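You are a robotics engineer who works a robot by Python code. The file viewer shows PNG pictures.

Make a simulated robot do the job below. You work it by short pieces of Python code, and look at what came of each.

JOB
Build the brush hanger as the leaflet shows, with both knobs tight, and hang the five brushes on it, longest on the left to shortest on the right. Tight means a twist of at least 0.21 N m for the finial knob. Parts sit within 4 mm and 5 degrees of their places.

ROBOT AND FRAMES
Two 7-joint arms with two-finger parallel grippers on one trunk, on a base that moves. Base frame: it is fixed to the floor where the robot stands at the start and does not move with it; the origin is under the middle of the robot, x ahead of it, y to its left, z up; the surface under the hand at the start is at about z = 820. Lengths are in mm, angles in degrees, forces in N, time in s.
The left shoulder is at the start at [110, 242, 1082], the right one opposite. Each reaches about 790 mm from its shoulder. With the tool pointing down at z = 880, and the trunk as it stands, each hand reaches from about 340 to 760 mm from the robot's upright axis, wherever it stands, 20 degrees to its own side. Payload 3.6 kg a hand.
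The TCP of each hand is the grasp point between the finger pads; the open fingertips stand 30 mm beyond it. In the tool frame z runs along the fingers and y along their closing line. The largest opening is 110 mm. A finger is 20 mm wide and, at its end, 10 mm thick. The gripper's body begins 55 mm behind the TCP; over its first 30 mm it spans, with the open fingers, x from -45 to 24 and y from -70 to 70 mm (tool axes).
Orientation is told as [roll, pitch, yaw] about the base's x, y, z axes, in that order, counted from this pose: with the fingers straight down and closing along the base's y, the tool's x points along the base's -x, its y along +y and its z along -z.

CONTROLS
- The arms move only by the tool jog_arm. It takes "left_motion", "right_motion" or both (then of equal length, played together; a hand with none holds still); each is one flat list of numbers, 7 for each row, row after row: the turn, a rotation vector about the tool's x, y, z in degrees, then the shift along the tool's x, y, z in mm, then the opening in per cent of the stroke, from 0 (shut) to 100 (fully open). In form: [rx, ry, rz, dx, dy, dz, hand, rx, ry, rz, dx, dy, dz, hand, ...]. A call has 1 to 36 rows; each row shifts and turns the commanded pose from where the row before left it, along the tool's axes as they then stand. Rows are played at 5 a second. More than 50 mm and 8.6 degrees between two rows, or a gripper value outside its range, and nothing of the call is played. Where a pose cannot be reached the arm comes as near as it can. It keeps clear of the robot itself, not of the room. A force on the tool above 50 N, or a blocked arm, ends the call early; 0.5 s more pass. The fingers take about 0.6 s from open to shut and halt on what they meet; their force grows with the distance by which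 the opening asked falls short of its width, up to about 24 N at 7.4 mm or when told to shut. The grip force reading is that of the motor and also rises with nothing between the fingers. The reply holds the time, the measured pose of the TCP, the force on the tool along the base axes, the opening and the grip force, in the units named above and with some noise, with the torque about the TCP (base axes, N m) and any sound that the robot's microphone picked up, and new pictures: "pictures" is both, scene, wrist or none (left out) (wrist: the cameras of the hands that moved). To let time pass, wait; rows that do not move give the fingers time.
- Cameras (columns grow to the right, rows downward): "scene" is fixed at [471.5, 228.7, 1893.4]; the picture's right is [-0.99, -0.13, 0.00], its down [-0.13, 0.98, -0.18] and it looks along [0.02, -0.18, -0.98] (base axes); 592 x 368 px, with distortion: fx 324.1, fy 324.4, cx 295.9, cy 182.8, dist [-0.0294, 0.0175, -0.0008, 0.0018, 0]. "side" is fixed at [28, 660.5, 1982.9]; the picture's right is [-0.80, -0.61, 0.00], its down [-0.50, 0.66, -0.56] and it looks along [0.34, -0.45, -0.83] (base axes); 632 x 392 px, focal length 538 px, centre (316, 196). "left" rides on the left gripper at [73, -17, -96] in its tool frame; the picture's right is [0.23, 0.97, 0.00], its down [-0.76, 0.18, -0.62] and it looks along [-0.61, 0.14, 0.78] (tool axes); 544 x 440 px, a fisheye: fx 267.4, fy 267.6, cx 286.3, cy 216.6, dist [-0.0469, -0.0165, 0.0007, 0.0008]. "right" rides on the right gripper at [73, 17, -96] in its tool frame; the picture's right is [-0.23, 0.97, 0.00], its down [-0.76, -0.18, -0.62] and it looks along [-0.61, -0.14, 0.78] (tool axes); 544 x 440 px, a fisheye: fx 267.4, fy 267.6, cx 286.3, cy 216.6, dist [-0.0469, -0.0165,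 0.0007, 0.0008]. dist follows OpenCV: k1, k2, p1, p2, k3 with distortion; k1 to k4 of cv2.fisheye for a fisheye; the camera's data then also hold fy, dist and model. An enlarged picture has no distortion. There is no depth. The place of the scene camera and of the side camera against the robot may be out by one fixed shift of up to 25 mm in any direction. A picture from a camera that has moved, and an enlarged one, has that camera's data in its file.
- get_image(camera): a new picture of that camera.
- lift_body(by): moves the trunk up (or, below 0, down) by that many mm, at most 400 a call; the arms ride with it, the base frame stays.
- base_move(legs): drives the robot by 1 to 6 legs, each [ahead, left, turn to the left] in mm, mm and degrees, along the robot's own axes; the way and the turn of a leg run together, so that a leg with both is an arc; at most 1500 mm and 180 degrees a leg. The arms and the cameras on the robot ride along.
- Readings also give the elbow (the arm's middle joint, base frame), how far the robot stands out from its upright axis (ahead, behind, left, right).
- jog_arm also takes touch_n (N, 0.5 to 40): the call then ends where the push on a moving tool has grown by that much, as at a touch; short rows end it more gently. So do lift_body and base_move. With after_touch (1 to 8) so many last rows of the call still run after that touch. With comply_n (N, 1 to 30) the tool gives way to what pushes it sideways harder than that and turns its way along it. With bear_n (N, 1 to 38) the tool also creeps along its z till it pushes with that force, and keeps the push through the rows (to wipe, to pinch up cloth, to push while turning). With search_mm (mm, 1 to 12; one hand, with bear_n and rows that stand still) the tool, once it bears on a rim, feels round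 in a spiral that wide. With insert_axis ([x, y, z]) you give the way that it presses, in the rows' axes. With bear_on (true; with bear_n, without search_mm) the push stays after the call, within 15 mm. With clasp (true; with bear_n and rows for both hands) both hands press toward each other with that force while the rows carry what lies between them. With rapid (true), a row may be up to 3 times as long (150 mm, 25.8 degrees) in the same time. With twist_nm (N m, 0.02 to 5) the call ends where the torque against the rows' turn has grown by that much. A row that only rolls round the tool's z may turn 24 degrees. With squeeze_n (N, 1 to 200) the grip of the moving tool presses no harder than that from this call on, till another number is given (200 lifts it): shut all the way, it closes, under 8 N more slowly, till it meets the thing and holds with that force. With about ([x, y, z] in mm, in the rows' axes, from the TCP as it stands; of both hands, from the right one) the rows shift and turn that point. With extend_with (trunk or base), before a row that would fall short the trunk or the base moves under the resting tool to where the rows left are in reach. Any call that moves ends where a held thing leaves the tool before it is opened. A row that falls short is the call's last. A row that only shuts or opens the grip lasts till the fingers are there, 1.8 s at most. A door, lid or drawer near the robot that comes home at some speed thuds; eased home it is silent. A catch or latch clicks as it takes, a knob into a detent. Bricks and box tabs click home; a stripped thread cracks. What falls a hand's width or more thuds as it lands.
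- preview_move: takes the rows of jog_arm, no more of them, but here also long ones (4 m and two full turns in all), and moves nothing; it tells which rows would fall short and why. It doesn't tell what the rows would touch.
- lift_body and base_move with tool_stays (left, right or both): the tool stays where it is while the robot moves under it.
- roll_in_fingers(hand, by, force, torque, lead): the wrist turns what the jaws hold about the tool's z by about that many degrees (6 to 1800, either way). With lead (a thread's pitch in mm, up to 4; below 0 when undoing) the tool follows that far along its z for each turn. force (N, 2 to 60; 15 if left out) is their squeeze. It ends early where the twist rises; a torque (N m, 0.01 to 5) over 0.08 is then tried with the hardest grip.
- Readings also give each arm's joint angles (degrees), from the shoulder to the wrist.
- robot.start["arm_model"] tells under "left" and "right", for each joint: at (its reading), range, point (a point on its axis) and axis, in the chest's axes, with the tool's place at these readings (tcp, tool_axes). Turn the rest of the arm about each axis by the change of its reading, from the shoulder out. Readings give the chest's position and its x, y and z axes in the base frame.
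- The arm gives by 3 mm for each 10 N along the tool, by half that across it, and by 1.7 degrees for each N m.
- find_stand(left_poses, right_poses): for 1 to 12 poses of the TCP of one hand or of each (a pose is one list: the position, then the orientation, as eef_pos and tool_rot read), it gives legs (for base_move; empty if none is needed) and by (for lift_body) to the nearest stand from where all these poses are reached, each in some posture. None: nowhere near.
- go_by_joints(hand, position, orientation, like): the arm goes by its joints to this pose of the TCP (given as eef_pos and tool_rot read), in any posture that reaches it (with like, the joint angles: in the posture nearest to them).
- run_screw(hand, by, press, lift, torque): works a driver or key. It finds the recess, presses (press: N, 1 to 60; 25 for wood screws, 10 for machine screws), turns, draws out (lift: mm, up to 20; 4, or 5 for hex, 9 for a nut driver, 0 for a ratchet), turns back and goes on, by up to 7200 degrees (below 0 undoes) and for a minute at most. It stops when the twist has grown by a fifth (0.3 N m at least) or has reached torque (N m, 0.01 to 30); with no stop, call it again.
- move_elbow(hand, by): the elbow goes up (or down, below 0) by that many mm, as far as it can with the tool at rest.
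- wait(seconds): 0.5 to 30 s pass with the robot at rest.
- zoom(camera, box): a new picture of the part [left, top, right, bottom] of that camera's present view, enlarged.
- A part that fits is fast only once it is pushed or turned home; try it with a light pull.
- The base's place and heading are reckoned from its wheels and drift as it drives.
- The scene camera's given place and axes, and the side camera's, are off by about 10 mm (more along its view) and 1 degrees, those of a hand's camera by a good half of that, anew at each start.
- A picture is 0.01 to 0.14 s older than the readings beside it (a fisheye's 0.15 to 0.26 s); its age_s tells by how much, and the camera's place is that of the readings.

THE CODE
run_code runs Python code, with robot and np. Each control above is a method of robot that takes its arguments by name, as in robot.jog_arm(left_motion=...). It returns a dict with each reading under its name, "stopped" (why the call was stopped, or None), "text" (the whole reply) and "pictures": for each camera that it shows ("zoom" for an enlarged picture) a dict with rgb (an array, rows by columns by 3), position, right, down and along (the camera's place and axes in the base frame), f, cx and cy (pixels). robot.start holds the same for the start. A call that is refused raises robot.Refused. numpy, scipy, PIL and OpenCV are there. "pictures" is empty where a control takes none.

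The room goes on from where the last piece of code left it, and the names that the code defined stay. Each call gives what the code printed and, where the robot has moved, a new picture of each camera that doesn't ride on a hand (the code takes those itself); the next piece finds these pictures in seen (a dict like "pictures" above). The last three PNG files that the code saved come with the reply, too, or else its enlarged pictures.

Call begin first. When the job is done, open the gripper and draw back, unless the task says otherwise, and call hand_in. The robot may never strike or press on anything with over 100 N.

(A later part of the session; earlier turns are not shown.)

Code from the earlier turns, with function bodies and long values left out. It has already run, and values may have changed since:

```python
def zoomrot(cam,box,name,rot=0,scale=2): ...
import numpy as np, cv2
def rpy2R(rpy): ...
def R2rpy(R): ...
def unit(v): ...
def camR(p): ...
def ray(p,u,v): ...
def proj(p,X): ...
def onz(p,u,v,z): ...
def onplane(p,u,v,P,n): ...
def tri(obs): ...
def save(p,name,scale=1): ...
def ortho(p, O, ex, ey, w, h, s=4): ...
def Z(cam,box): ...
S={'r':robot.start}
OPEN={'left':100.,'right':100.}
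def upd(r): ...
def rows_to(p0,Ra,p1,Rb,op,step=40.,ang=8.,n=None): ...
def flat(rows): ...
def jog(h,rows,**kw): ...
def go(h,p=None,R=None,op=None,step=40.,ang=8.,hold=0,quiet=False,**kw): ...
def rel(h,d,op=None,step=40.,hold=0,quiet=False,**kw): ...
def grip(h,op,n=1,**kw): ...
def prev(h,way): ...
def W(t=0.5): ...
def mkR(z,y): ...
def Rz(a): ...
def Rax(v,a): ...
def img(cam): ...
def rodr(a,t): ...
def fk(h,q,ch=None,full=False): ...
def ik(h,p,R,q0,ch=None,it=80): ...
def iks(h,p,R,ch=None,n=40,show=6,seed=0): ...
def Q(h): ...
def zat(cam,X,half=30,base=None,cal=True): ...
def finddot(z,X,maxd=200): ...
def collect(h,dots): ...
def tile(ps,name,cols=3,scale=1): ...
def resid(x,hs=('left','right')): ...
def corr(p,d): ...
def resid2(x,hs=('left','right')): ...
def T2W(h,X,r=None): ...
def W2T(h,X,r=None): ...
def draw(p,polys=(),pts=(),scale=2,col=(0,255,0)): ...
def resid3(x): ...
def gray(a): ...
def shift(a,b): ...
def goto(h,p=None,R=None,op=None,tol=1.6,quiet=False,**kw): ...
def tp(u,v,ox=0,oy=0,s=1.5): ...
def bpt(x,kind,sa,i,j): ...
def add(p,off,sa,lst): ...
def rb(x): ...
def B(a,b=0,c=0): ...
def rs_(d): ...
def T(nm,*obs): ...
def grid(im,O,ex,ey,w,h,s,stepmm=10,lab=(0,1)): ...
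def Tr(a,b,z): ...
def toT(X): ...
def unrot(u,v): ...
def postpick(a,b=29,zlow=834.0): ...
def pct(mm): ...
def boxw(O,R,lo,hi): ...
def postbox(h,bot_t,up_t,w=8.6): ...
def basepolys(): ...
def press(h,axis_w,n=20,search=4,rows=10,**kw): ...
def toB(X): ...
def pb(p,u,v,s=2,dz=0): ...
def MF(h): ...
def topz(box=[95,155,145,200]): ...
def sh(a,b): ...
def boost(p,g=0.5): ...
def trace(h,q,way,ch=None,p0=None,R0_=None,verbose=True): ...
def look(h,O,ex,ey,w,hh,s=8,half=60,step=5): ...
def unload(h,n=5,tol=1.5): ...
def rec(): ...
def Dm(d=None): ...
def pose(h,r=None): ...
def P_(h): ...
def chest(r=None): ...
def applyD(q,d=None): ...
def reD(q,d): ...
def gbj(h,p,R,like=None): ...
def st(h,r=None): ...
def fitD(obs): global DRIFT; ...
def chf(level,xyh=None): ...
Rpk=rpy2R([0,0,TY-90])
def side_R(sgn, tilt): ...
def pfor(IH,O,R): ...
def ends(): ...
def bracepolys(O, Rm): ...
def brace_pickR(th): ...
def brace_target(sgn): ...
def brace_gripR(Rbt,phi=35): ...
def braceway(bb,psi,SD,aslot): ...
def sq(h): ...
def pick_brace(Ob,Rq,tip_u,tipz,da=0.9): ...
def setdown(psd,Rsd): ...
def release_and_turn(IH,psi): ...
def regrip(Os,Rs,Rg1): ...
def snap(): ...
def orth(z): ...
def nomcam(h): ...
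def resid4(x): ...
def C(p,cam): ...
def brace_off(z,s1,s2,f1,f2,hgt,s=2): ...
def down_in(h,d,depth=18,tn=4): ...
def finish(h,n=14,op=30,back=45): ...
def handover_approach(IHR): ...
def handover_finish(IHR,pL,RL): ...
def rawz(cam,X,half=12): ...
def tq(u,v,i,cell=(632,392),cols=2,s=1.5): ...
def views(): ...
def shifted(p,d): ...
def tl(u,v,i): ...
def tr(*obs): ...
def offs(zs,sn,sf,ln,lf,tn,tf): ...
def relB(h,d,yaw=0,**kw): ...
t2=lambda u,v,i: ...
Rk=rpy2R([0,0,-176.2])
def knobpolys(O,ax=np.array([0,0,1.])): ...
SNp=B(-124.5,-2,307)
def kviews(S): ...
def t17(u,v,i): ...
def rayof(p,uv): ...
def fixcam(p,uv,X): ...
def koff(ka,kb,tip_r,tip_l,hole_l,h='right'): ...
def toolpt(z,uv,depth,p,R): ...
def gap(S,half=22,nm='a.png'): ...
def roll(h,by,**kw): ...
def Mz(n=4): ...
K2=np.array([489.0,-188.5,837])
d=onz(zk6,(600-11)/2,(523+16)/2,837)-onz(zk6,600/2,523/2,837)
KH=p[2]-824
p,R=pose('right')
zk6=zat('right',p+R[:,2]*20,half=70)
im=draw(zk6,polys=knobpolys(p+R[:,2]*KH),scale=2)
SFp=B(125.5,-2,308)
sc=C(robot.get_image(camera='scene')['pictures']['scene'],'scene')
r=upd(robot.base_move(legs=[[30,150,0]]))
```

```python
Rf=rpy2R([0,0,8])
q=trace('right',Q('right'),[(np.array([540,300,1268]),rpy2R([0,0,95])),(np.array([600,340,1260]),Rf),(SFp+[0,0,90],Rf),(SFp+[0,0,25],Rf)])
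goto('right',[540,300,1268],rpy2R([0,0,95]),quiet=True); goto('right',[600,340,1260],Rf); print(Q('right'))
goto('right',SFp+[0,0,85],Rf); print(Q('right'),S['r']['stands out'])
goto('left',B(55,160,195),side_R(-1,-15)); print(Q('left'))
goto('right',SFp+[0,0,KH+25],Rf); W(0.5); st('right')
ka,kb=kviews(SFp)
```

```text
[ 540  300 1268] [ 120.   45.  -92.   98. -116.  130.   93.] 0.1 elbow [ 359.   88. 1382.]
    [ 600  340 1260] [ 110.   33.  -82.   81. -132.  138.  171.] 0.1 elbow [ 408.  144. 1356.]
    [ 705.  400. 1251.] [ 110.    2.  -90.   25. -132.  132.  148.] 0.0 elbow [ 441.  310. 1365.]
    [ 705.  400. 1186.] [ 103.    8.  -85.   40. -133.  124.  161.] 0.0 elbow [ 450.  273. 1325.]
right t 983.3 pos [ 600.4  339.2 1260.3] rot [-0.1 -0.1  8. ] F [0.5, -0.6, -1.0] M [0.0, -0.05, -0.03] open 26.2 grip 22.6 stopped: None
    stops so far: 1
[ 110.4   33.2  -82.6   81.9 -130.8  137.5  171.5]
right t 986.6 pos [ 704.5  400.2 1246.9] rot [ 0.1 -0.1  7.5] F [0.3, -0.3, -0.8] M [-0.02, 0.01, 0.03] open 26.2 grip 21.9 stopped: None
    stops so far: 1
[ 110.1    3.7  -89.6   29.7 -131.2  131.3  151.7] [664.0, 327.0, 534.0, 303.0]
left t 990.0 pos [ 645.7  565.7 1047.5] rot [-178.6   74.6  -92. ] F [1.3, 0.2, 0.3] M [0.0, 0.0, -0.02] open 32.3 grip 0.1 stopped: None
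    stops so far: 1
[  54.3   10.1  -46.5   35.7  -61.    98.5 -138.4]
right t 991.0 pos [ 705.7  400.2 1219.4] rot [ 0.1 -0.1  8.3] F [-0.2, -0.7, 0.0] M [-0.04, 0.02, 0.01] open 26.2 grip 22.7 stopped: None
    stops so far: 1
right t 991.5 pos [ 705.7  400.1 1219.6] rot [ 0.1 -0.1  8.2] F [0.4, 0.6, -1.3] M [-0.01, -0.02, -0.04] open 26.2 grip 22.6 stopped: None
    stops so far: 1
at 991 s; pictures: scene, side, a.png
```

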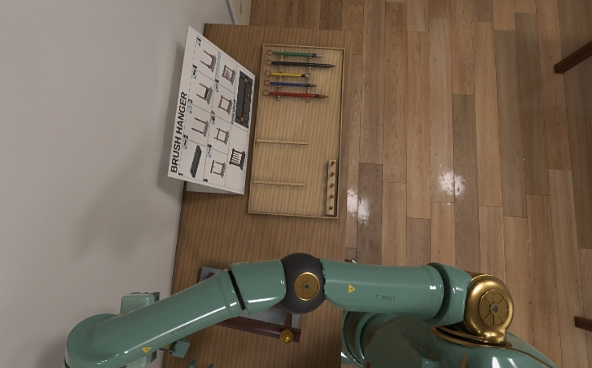

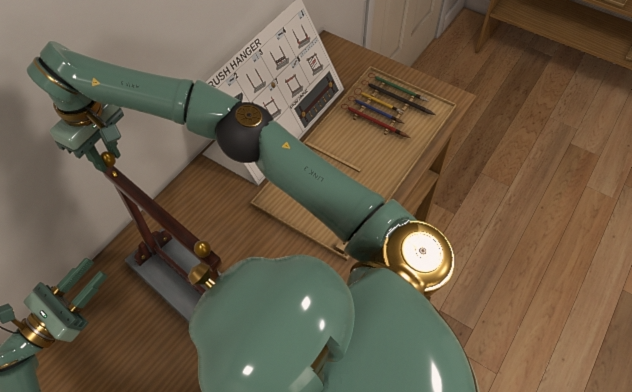

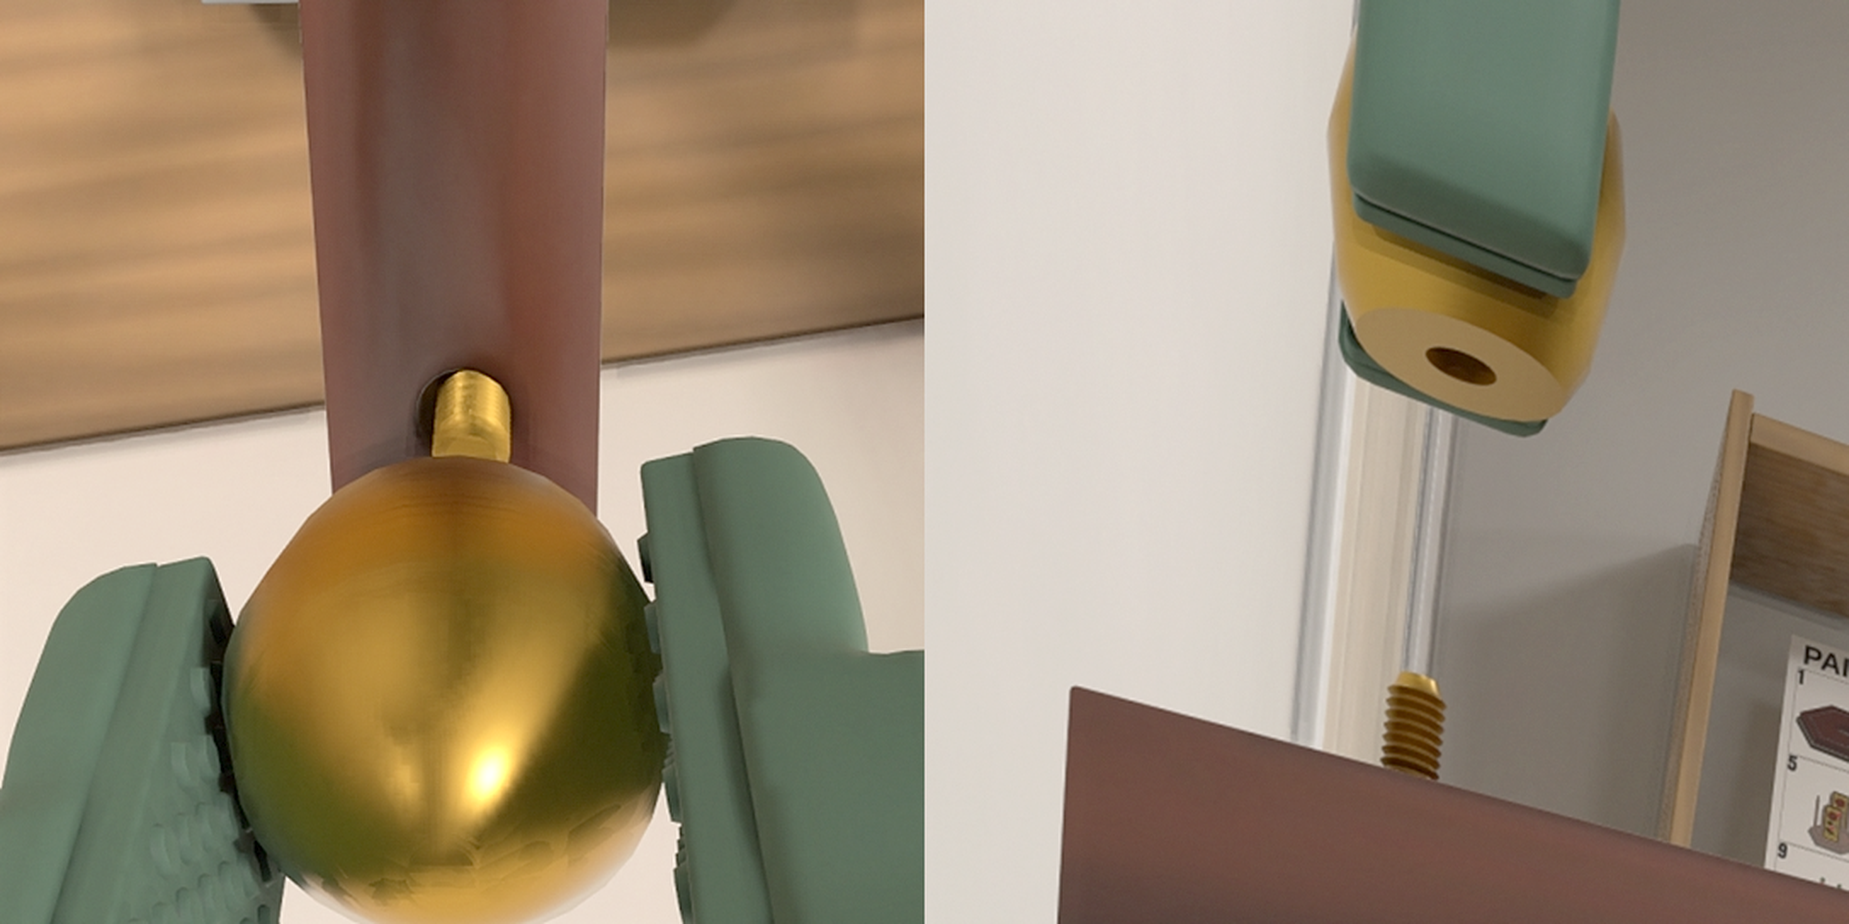

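```python
Xs,dk=koff(ka,kb,(471,460),(1417,681),(1461,366))
def beamy(ka,Lp,Rp,dep):
    p,R=pose('right')
    L=np.array([toolpt(ka,t17(u,v,0),dep,p,R) for u,v in Lp]); Rr=np.array([toolpt(ka,t17(u,v,0),dep,p,R) for u,v in Rp])
    yl=np.polyval(np.polyfit(L[:,0],L[:,1],1),0); yr=np.polyval(np.polyfit(Rr[:,0],Rr[:,1],1),0)
    print('beam edges at x=0',yl.round(2),yr.round(2),'mid',((yl+yr)/2).round(2),'w',(yr-yl).round(1)); return (yl+yr)/2
p,R=pose('right'); print('tip in tool',R.T@(Xs-p))
beamy(ka,[(298,0),(331,495)],[(608,0),(596,545)],KH-dk[2]+11)
rel('right',[dk[0],dk[1],dk[2]+3.5],step=7); W(0.5); st('right')
ka,kb=kviews(SFp)
```

```text
left cam shift [ 2.3 -0.1 -1. ] tip [ 706.7  400.7 1159.9] [126.7  -1.6 306.9] res [0.25 0.25] tip-hole [  0.8   0.5 -25.5]
tip in tool [-1.    0.37 59.73]
beam edges at x=0 -11.49 10.92 mid -0.29 w 22.4
right t 992.7 pos [ 704.   401.9 1197.6] rot [-0.  -0.1  8.2] F [-0.3, -0.7, -0.2] M [-0.02, 0.02, -0.01] open 26.2 grip 22.4 stopped: None
    stops so far: 1
right t 993.2 pos [ 703.9  401.7 1198. ] rot [ 0.1 -0.1  8.2] F [0.7, 1.3, -0.9] M [-0.05, 0.02, 0.02] open 26.2 grip 22.2 stopped: None
    stops so far: 1
at 993 s; pictures: scene, side, a.png
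```

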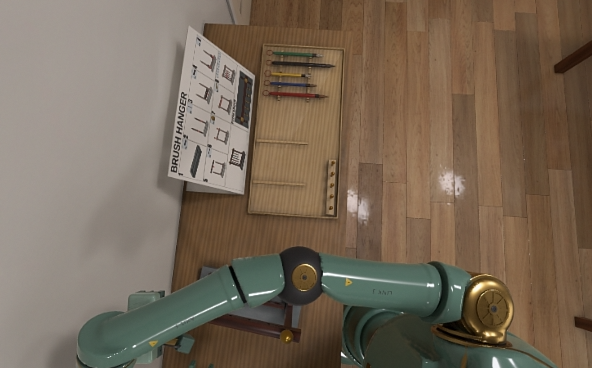

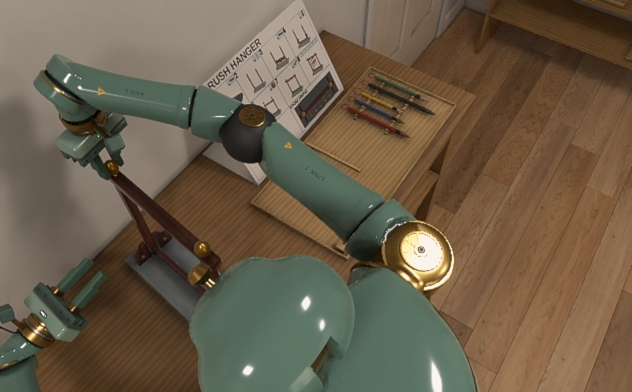

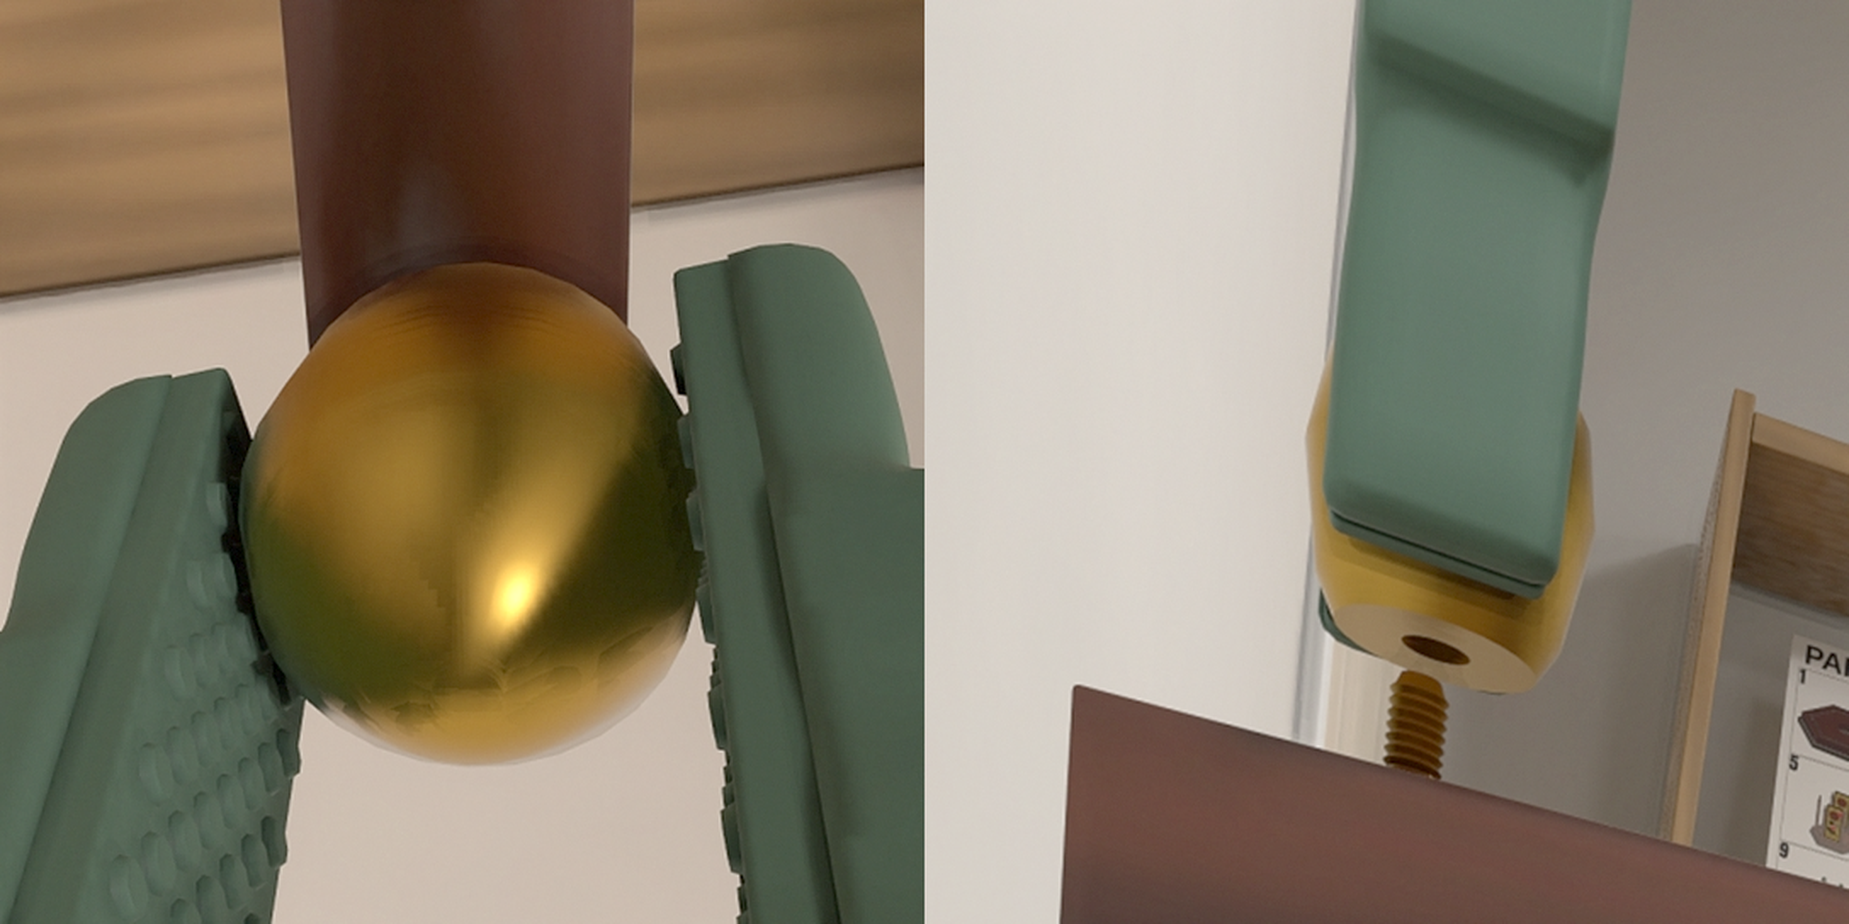

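```python
p,R=pose('right')
ym=beamy(ka,[(280,0),(310,345)],[(634,0),(627,330)],KH+3+11)
Hh=p+R@np.array([-0.2,-0.2,KH]); kb2,sh=fixcam(kb,t17(1436,650,1),Hh)
nrm=R@np.array([0,1,0]) ; ys=ym+0.66
X=onplane(kb2,*t17(1420,680,1),p+R[:,1]*ys,R[:,1]); d=X-Hh; print(d,R.T@d)
rel('right',[d[0],d[1],0]); W(0.5)
r=jog('right',[[0,0,0,0,0,1.0,0]]*13,touch_n=3); st('right'); W(0.5); st('right')
ka,kb=kviews(SFp)
```

```text
beam edges at x=0 -12.62 9.6 mid -1.51 w 22.2
[ 1.29 -0.47 -2.66] [-1.2  -0.65  2.66]
right t 993.6 pos [ 706.4  401.2 1197.4] rot [0.1 0.  8.2] F [0.2, -0.1, -1.8] M [-0.05, 0.0, -0.01] open 26.2 grip 22.3 stopped: None
    stops so far: 1
right t 997.1 pos [ 706.6  401.8 1188.5] rot [ 0.1 -0.1  8.2] F [-0.9, -0.2, -0.1] M [0.0, -0.02, 0.02] open 26.2 grip 22.7 stopped: stopped in row 12 (right hand): the force on the tool changed by as much as was asked; the commanded pose now lies on the row's line, as far along as the tool got
    stops so far: 1
right t 997.6 pos [ 707.4  402.2 1187.8] rot [0.1 0.  8.3] F [0.4, 0.7, -0.7] M [0.02, 0.06, -0.01] open 26.2 grip 22.6 stopped: None
    stops so far: 1
at 998 s; pictures: scene, side, a.png
```

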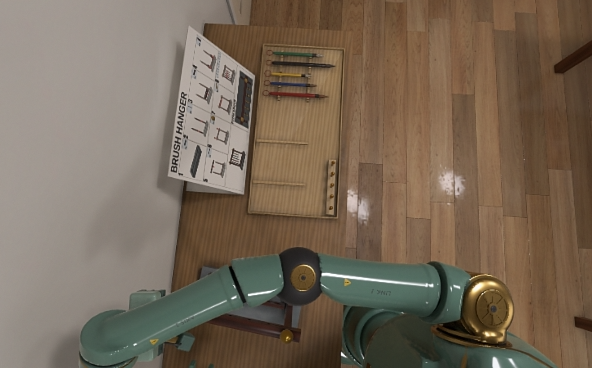

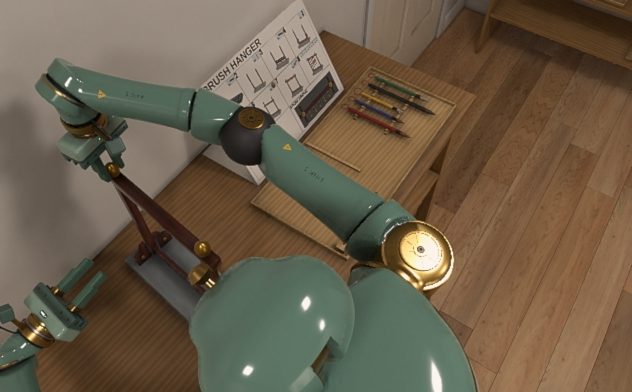

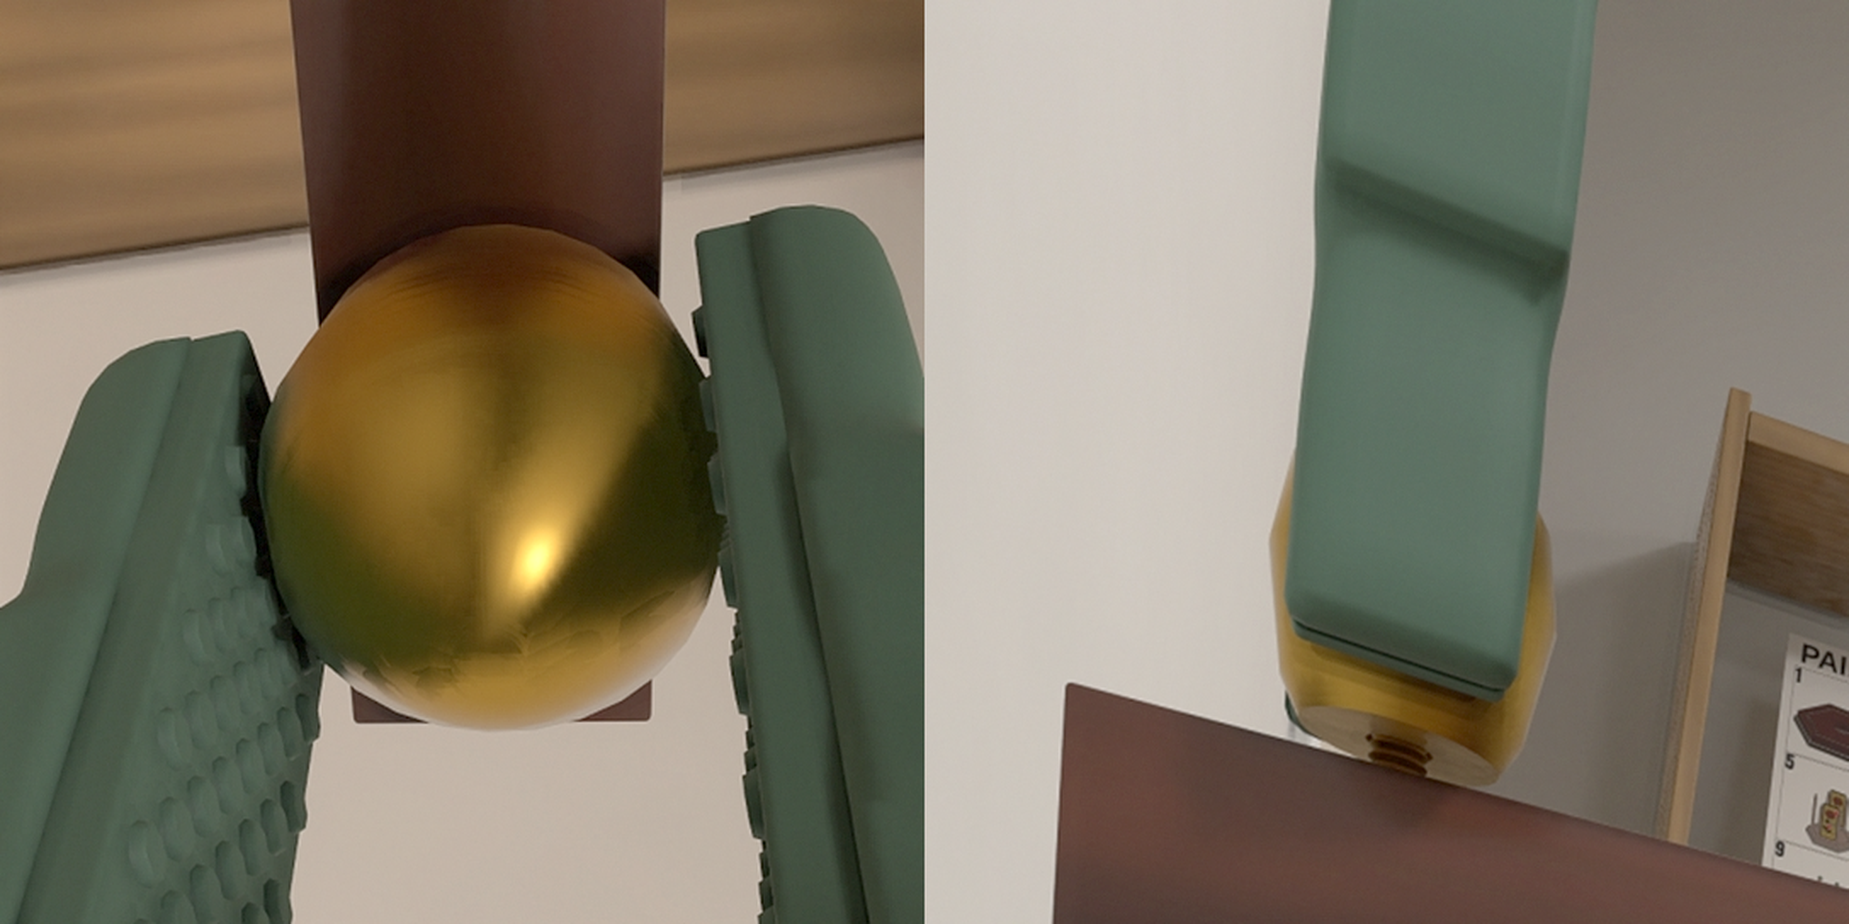

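```python
jog('right',[[0,0,-14,0,0,0,0]]*8+[[0,0,0,0,0,0,0]]); st('right'); print(Q('right'),S['r']['stands out'],S['r']['robot x, y, heading'])
goto('left',B(55,160,212),side_R(-1,-8),quiet=True); W(0.5)
r=press('right',[0,0,-1],3,None,4)
g0=gap(SFp)
r=roll('right',360,force=12,lead=1.25); W(0.5)
g1=gap(SFp); a=zat('right',SFp+[0,0,8],half=65)
tile([boost(g0,.7),boost(g1,.7),boost(a,.7)],'a.png',cols=3,scale=1.2)
```

```text
right t 999.6 pos [ 707.   402.8 1189.1] rot [  0.3  -0.2 120.1] F [-2.8, 0.0, -0.7] M [0.01, 0.06, -0.21] open 26.9 grip 24.0 stopped: None
    stops so far: 1
[ 107.2    6.8  -98.1   37.4 -117.3  119.    50.2] [675.0, 327.0, 350.0, 319.0] [91.2, 522.9, 0.2]
right t 1001.8 pos [ 706.8  402.7 1189.1] rot [  0.3  -0.2 120.1] F [-1.3, 0.9, 3.0] M [-0.03, 0.04, -0.15] open 26.9 grip 24.7 stopped: None
    stops so far: 1
{'stopped': None, 'time': 1026.7, 'right_eef_pos': [706.1, 399.5, 1189.1], 'right_tool_rot': [-0.2, -0.1, 120.3], 'right_contact_force': [0.8, -0.7, -0.1], 'right_mean force': [0.01, -0.01, -0.1], 'right_moment': [-0.01, -0.02, 0.01], 'right_opening': 42.1, 'right_grip_force': 0.1, 'right_joint angles': [109.2, 7.7, -104.2, 39.9, -109.1, 114.3, 53.2], 'right_elbow': [443.1, 274.4, 1348.9], 'stops so far': 1, 'fingers rolled': 360.0, 'strokes': 4}
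at 1027 s; pictures: scene, side, a.png
```

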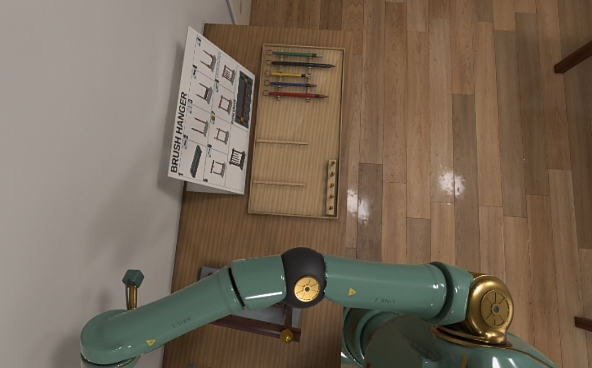

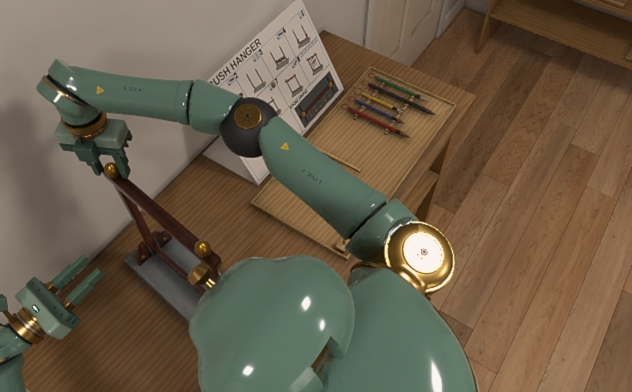

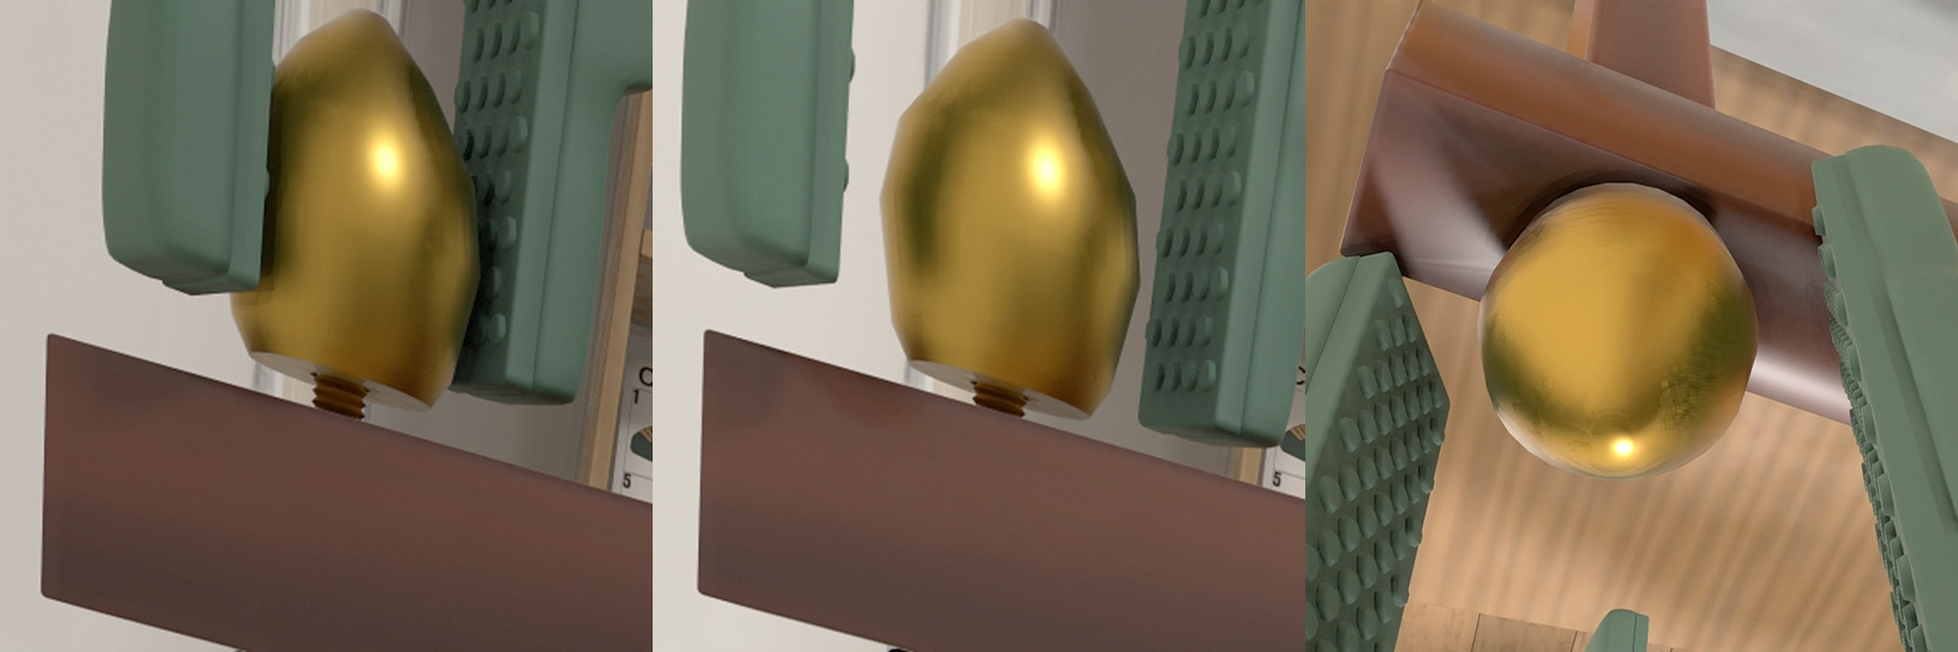

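```python
r=roll('right',1800,force=12,lead=1.25,torque=0.3)
W(0.5)
g2=gap(SFp); a=zat('right',SFp+[0,0,8],half=65)
tile([boost(g1,.7),boost(g2,.7),boost(a,.7)],'a.png',cols=3,scale=1.2)
```

```text
{'stopped': None, 'time': 1094.3, 'right_eef_pos': [706.2, 402.1, 1186.8], 'right_tool_rot': [-1.0, 0.4, 19.4], 'right_contact_force': [0.0, -0.6, 0.2], 'right_mean force': [-0.23, 0.03, -0.23], 'right_moment': [0.01, 0.0, 0.02], 'right_opening': 42.7, 'right_grip_force': 0.0, 'right_joint angles': [110.5, 6.4, -109.0, 39.2, -104.8, 113.1, 154.3], 'right_elbow': [444.4, 282.2, 1355.0], 'stops so far': 1, 'fingers rolled': 1180.0, 'strokes': 8}
at 1095 s; pictures: scene, side, a.png
```

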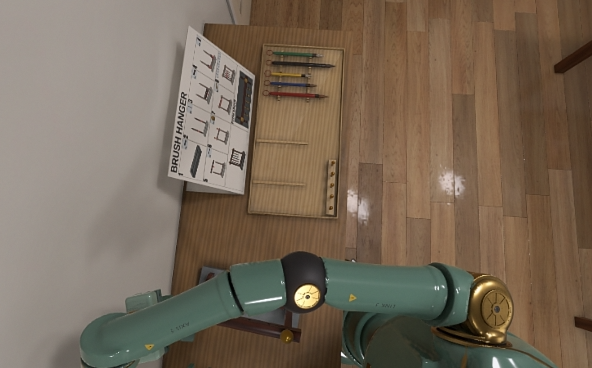

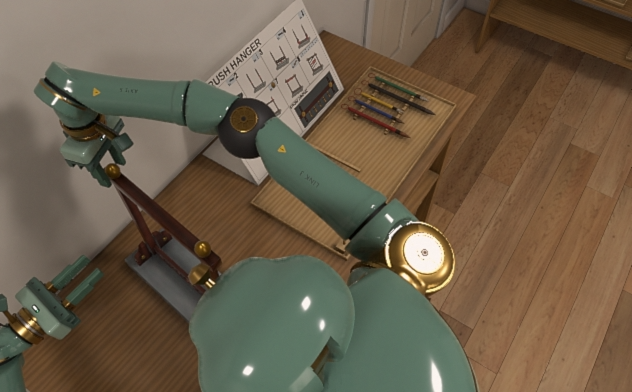

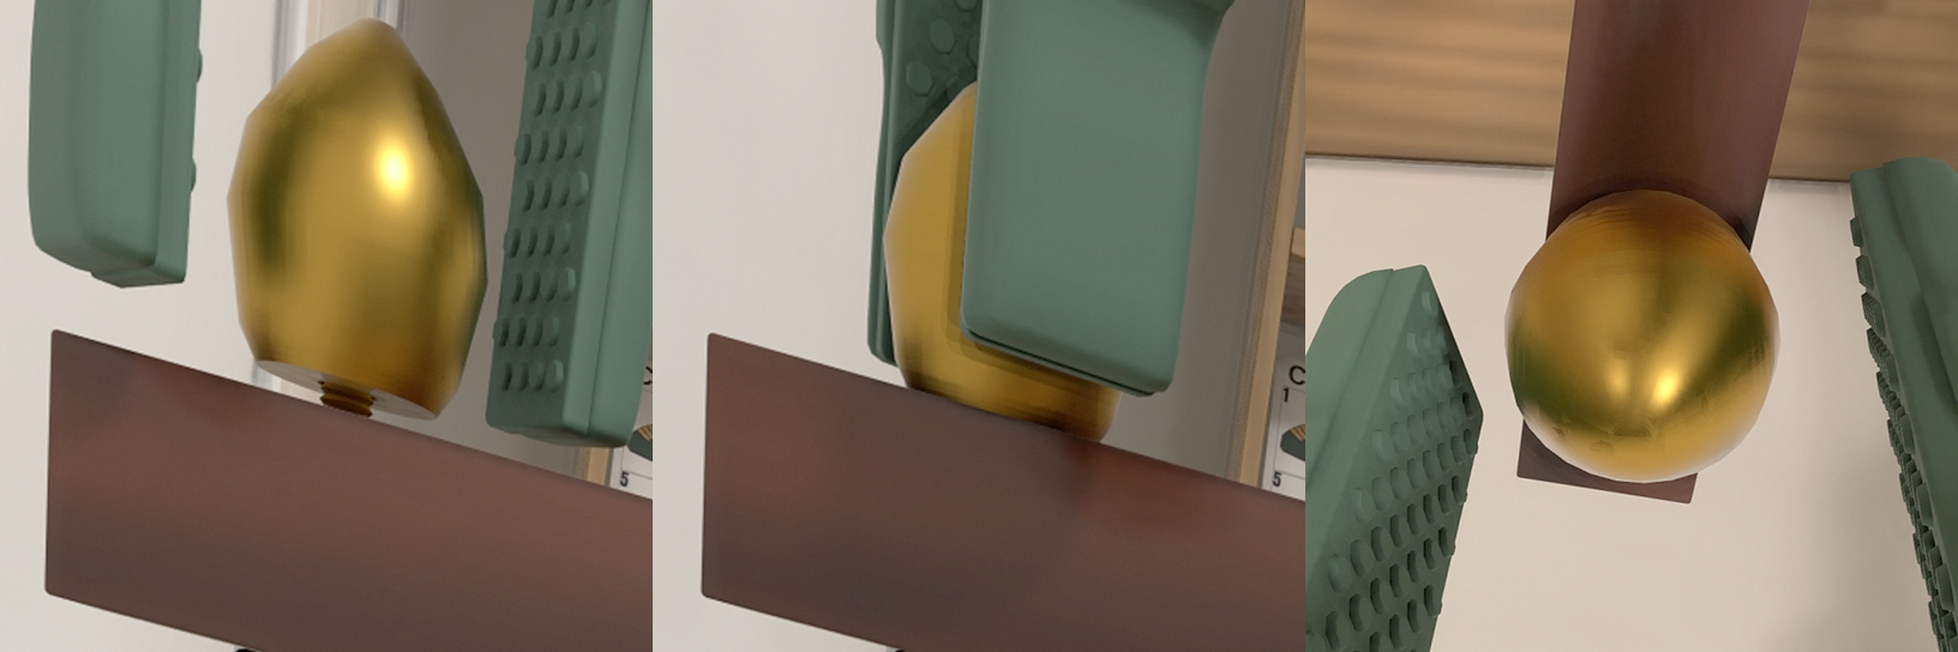

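```python
print(r['text'][-300:])
op=OPEN['right']
jog('right',[[0,0,-20,0,0,0,op]]*4+[[0,0,0,0,0,0,op]]); st('right')
grip('right',0,n=3,squeeze_n=200); print('shut',Mz(4))
for k in range(2):
    y0=S['r']['right_tool_rot'][2]
    r=jog('right',[[0,0,2,0,0,0,0]]*18,twist_nm=0.30); st('right'); print(y0,'->',r['right_tool_rot'][2])
    print(Mz(4))
```

```text
trunk travel left (down, up): [-393.0, 370.0]
robot x, y, heading: [91.2, 522.9, 0.2]
stands out: [661.0, 327.0, 381.0, 324.0]
chest position: [119.9, 529.0, 1279.7]
chest axes: [[0.997, 0.0045, -0.0778], [-0.0045, 1.0, 0.0], [0.0778, 0.0004, 0.997]]
stops so far: 1
fingers rolled: 1180.0
strokes: 8
right t 1096.3 pos [ 705.8  401.8 1185.5] rot [ 0.2  0.8 99.7] F [0.7, 0.6, -0.3] M [-0.02, 0.01, -0.02] open 42.7 grip 0.0 stopped: None
    stops so far: 1
right t 1097.2 pos [ 705.6  401.8 1185.4] rot [ 0.2  0.8 99.7] F [0.5, -0.5, -0.6] M [-0.01, 0.02, 0.04] open 26.9 grip 23.9 stopped: None
    stops so far: 1
shut (array([ 0.01, -0.02,  0.01]), array([ 0.2, -0.1,  0.1]))
right t 1103.9 pos [ 706.1  401.7 1185.5] rot [-0.4  0.6 64. ] F [0.1, -0.6, 0.3] M [0.01, -0.05, 0.2] open 26.8 grip 23.9 stopped: None
    stops so far: 1
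99.7 -> 64.0
(array([-0.02, -0.03,  0.1 ]), array([ 0.7, -0.1,  0. ]))
right t 1111.6 pos [ 706.3  401.3 1185.8] rot [-0.6  0.2 27.7] F [1.0, -0.7, 1.2] M [-0.01, -0.03, 0.26] open 26.7 grip 23.6 stopped: None
    stops so far: 1
63.5 -> 27.7
(array([-0.01, -0.04,  0.11]), array([ 1.1, -0.3,  1.9]))
at 1114 s; pictures: scene, side
```

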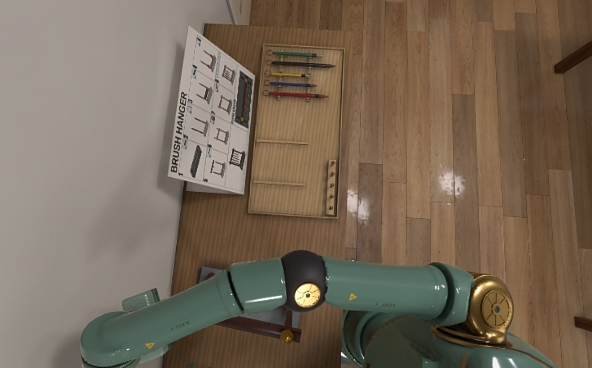

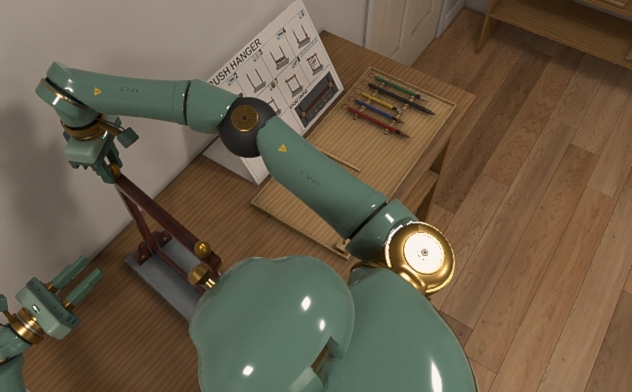

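```python
grip('right',pct(38),n=3); op=OPEN['right']
jog('right',[[0,0,-18,0,0,0,op]]*4+[[0,0,0,0,0,0,op]]); st('right')
grip('right',0,n=3,squeeze_n=200); print('shut',Mz(4))
y0=S['r']['right_tool_rot'][2]
r=jog('right',[[0,0,2,0,0,0,0]]*15,twist_nm=0.29); st('right'); print(y0,'->',r['right_tool_rot'][2])
print(Mz(4))
g2=gap(SFp); a=zat('right',SFp+[0,0,8],half=65)
tile([boost(g2,.7),boost(a,.7)],'a.png',cols=2,scale=1.5)
```

```text
right t 1114.3 pos [ 706.9  403.3 1185.2] rot [-0.6  0.4 27.6] F [-0.7, -0.9, 0.0] M [-0.02, 0.03, 0.0] open 37.7 grip 0.0 stopped: None
    stops so far: 1
right t 1115.6 pos [ 706.   401.8 1186.5] rot [ 0.   0.8 99.6] F [0.2, 0.4, 0.1] M [0.01, 0.01, -0.03] open 37.7 grip 0.0 stopped: None
    stops so far: 1
right t 1116.6 pos [ 706.9  401.5 1185.8] rot [ 0.   0.8 99.6] F [-0.3, -0.1, -0.3] M [0.03, -0.01, 0.0] open 26.8 grip 24.3 stopped: None
    stops so far: 1
shut (array([0.  , 0.  , 0.03]), array([-0.6, -0. ,  0.2]))
right t 1122.7 pos [ 706.8  401.6 1185.7] rot [-0.1  0.6 78.3] F [-0.2, 0.5, 0.3] M [0.01, -0.03, -0.1] open 26.3 grip 24.1 stopped: stopped in row 13 (right hand): the torque grew by the amount asked; the commanded pose is now the measured one
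    stops so far: 1
99.6 -> 78.3
(array([-0.03, -0.03, -0.07]), array([ 0. , -0.1, -0.1]))
at 1125 s; pictures: scene, side, a.png
```

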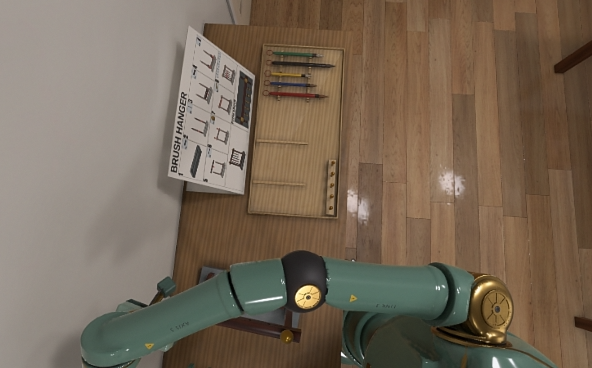

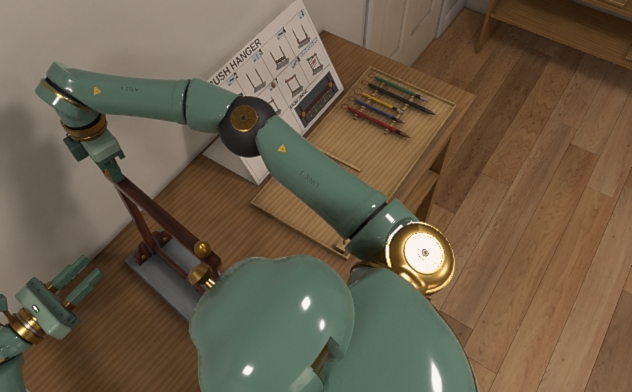

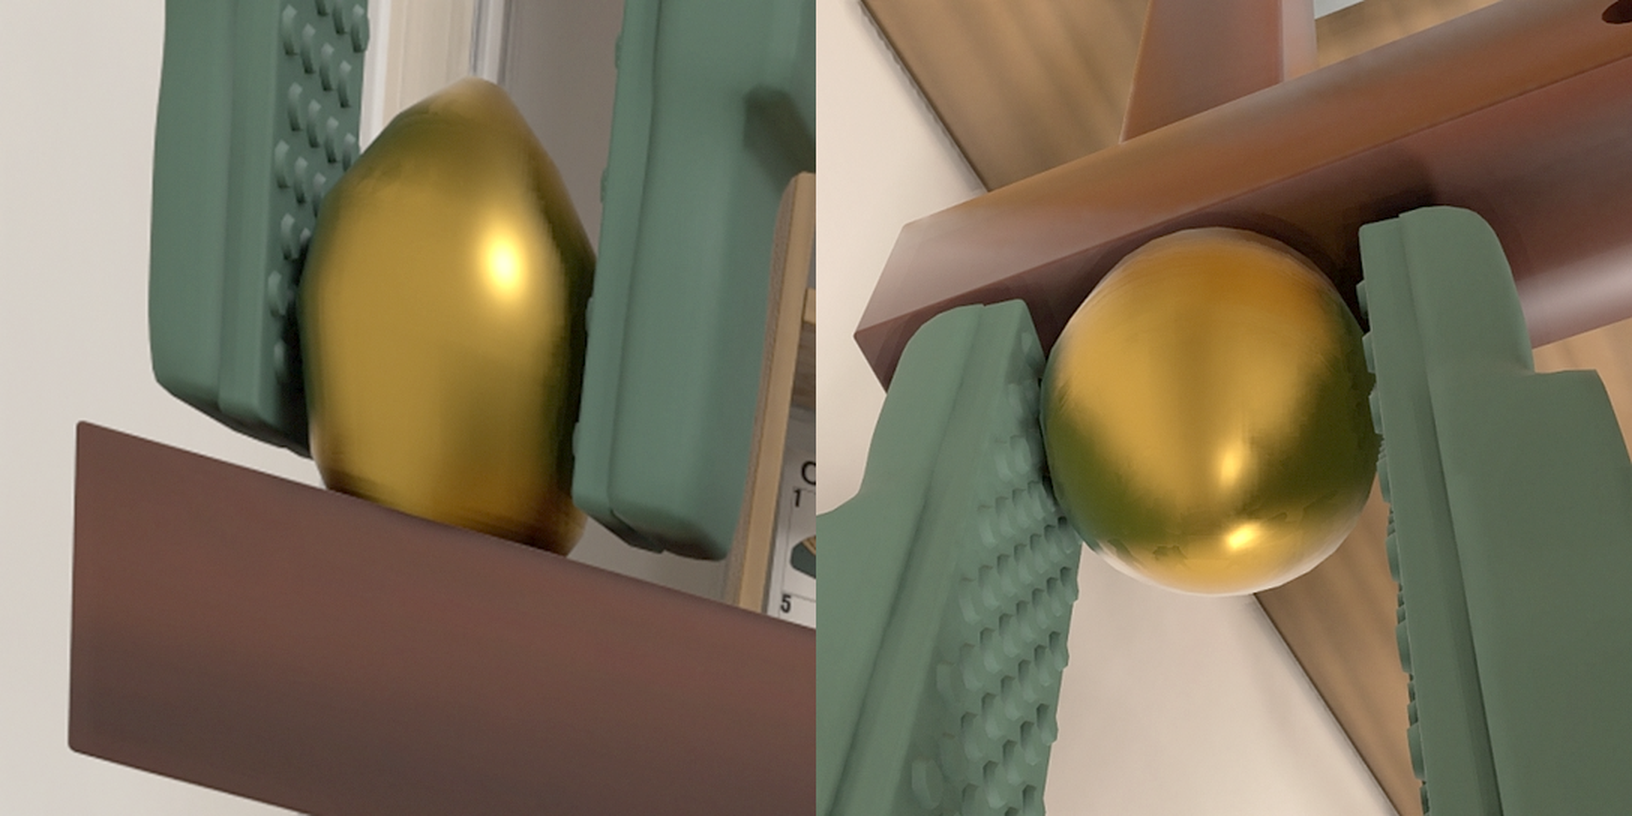

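```python
m=Mz(4); print(m)
y0=S['r']['right_tool_rot'][2]
r=jog('right',[[0,0,3,0,0,0,0]]*12,twist_nm=float(0.30-m[0][2])); st('right'); print(y0,'->',r['right_tool_rot'][2])
print([k for k in r.keys() if not k.startswith(('left','right'))])
grip('right',pct(44),n=3); rel('right',[0,0,55],step=20)
goto('right',[600,300,1265],rpy2R([0,0,100]),quiet=True); goto('right',[520,250,1265],Rk); print(Q('right'))
W(0.5)
g2=gap(SFp); g3=gap(SNp)
tile([boost(g2,.7),boost(g3,.7)],'a.png',cols=2,scale=1.5)
```

```text
(array([-0.  , -0.05,  0.01]), array([-0.2, -0.1, -0.2]))
right t 1127.6 pos [ 706.6  401.3 1185.7] rot [-0.1  0.7 76.3] F [1.0, -0.1, -0.2] M [0.01, -0.02, -0.14] open 26.3 grip 23.6 stopped: stopped in row 3 (right hand): the torque grew by the amount asked; the commanded pose is now the measured one
    stops so far: 1
78.4 -> 76.3
['stopped', 'text', 'time', 'trunk travel left (down, up)', 'robot x, y, heading', 'stands out', 'chest position', 'chest axes', 'stops so far', 'stopped in row 3 (right hand)', 'pictures']
right t 1128.6 pos [ 706.8  401.6 1185.5] rot [-0.1  0.7 76.3] F [-0.4, 0.2, 0.6] M [-0.01, -0.02, -0.03] open 44.0 grip 0.2 stopped: None
    stops so far: 1
right t 1129.9 pos [ 705.6  402.1 1238.9] rot [-0.1  0.7 76.3] F [-0.1, -0.1, -0.5] M [0.0, 0.06, -0.01] open 44.0 grip 0.0 stopped: None
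    stops so far: 1
right t 1135.7 pos [ 519.5  248.7 1264.8] rot [  -0.2    0.1 -176.4] F [0.2, -0.4, -1.2] M [-0.03, 0.01, -0.03] open 44.0 grip 0.0 stopped: None
    stops so far: 1
[ 139.    52.3 -115.9  103.5 -101.1  116.     4.2]
at 1136 s; pictures: scene, side, a.png
```

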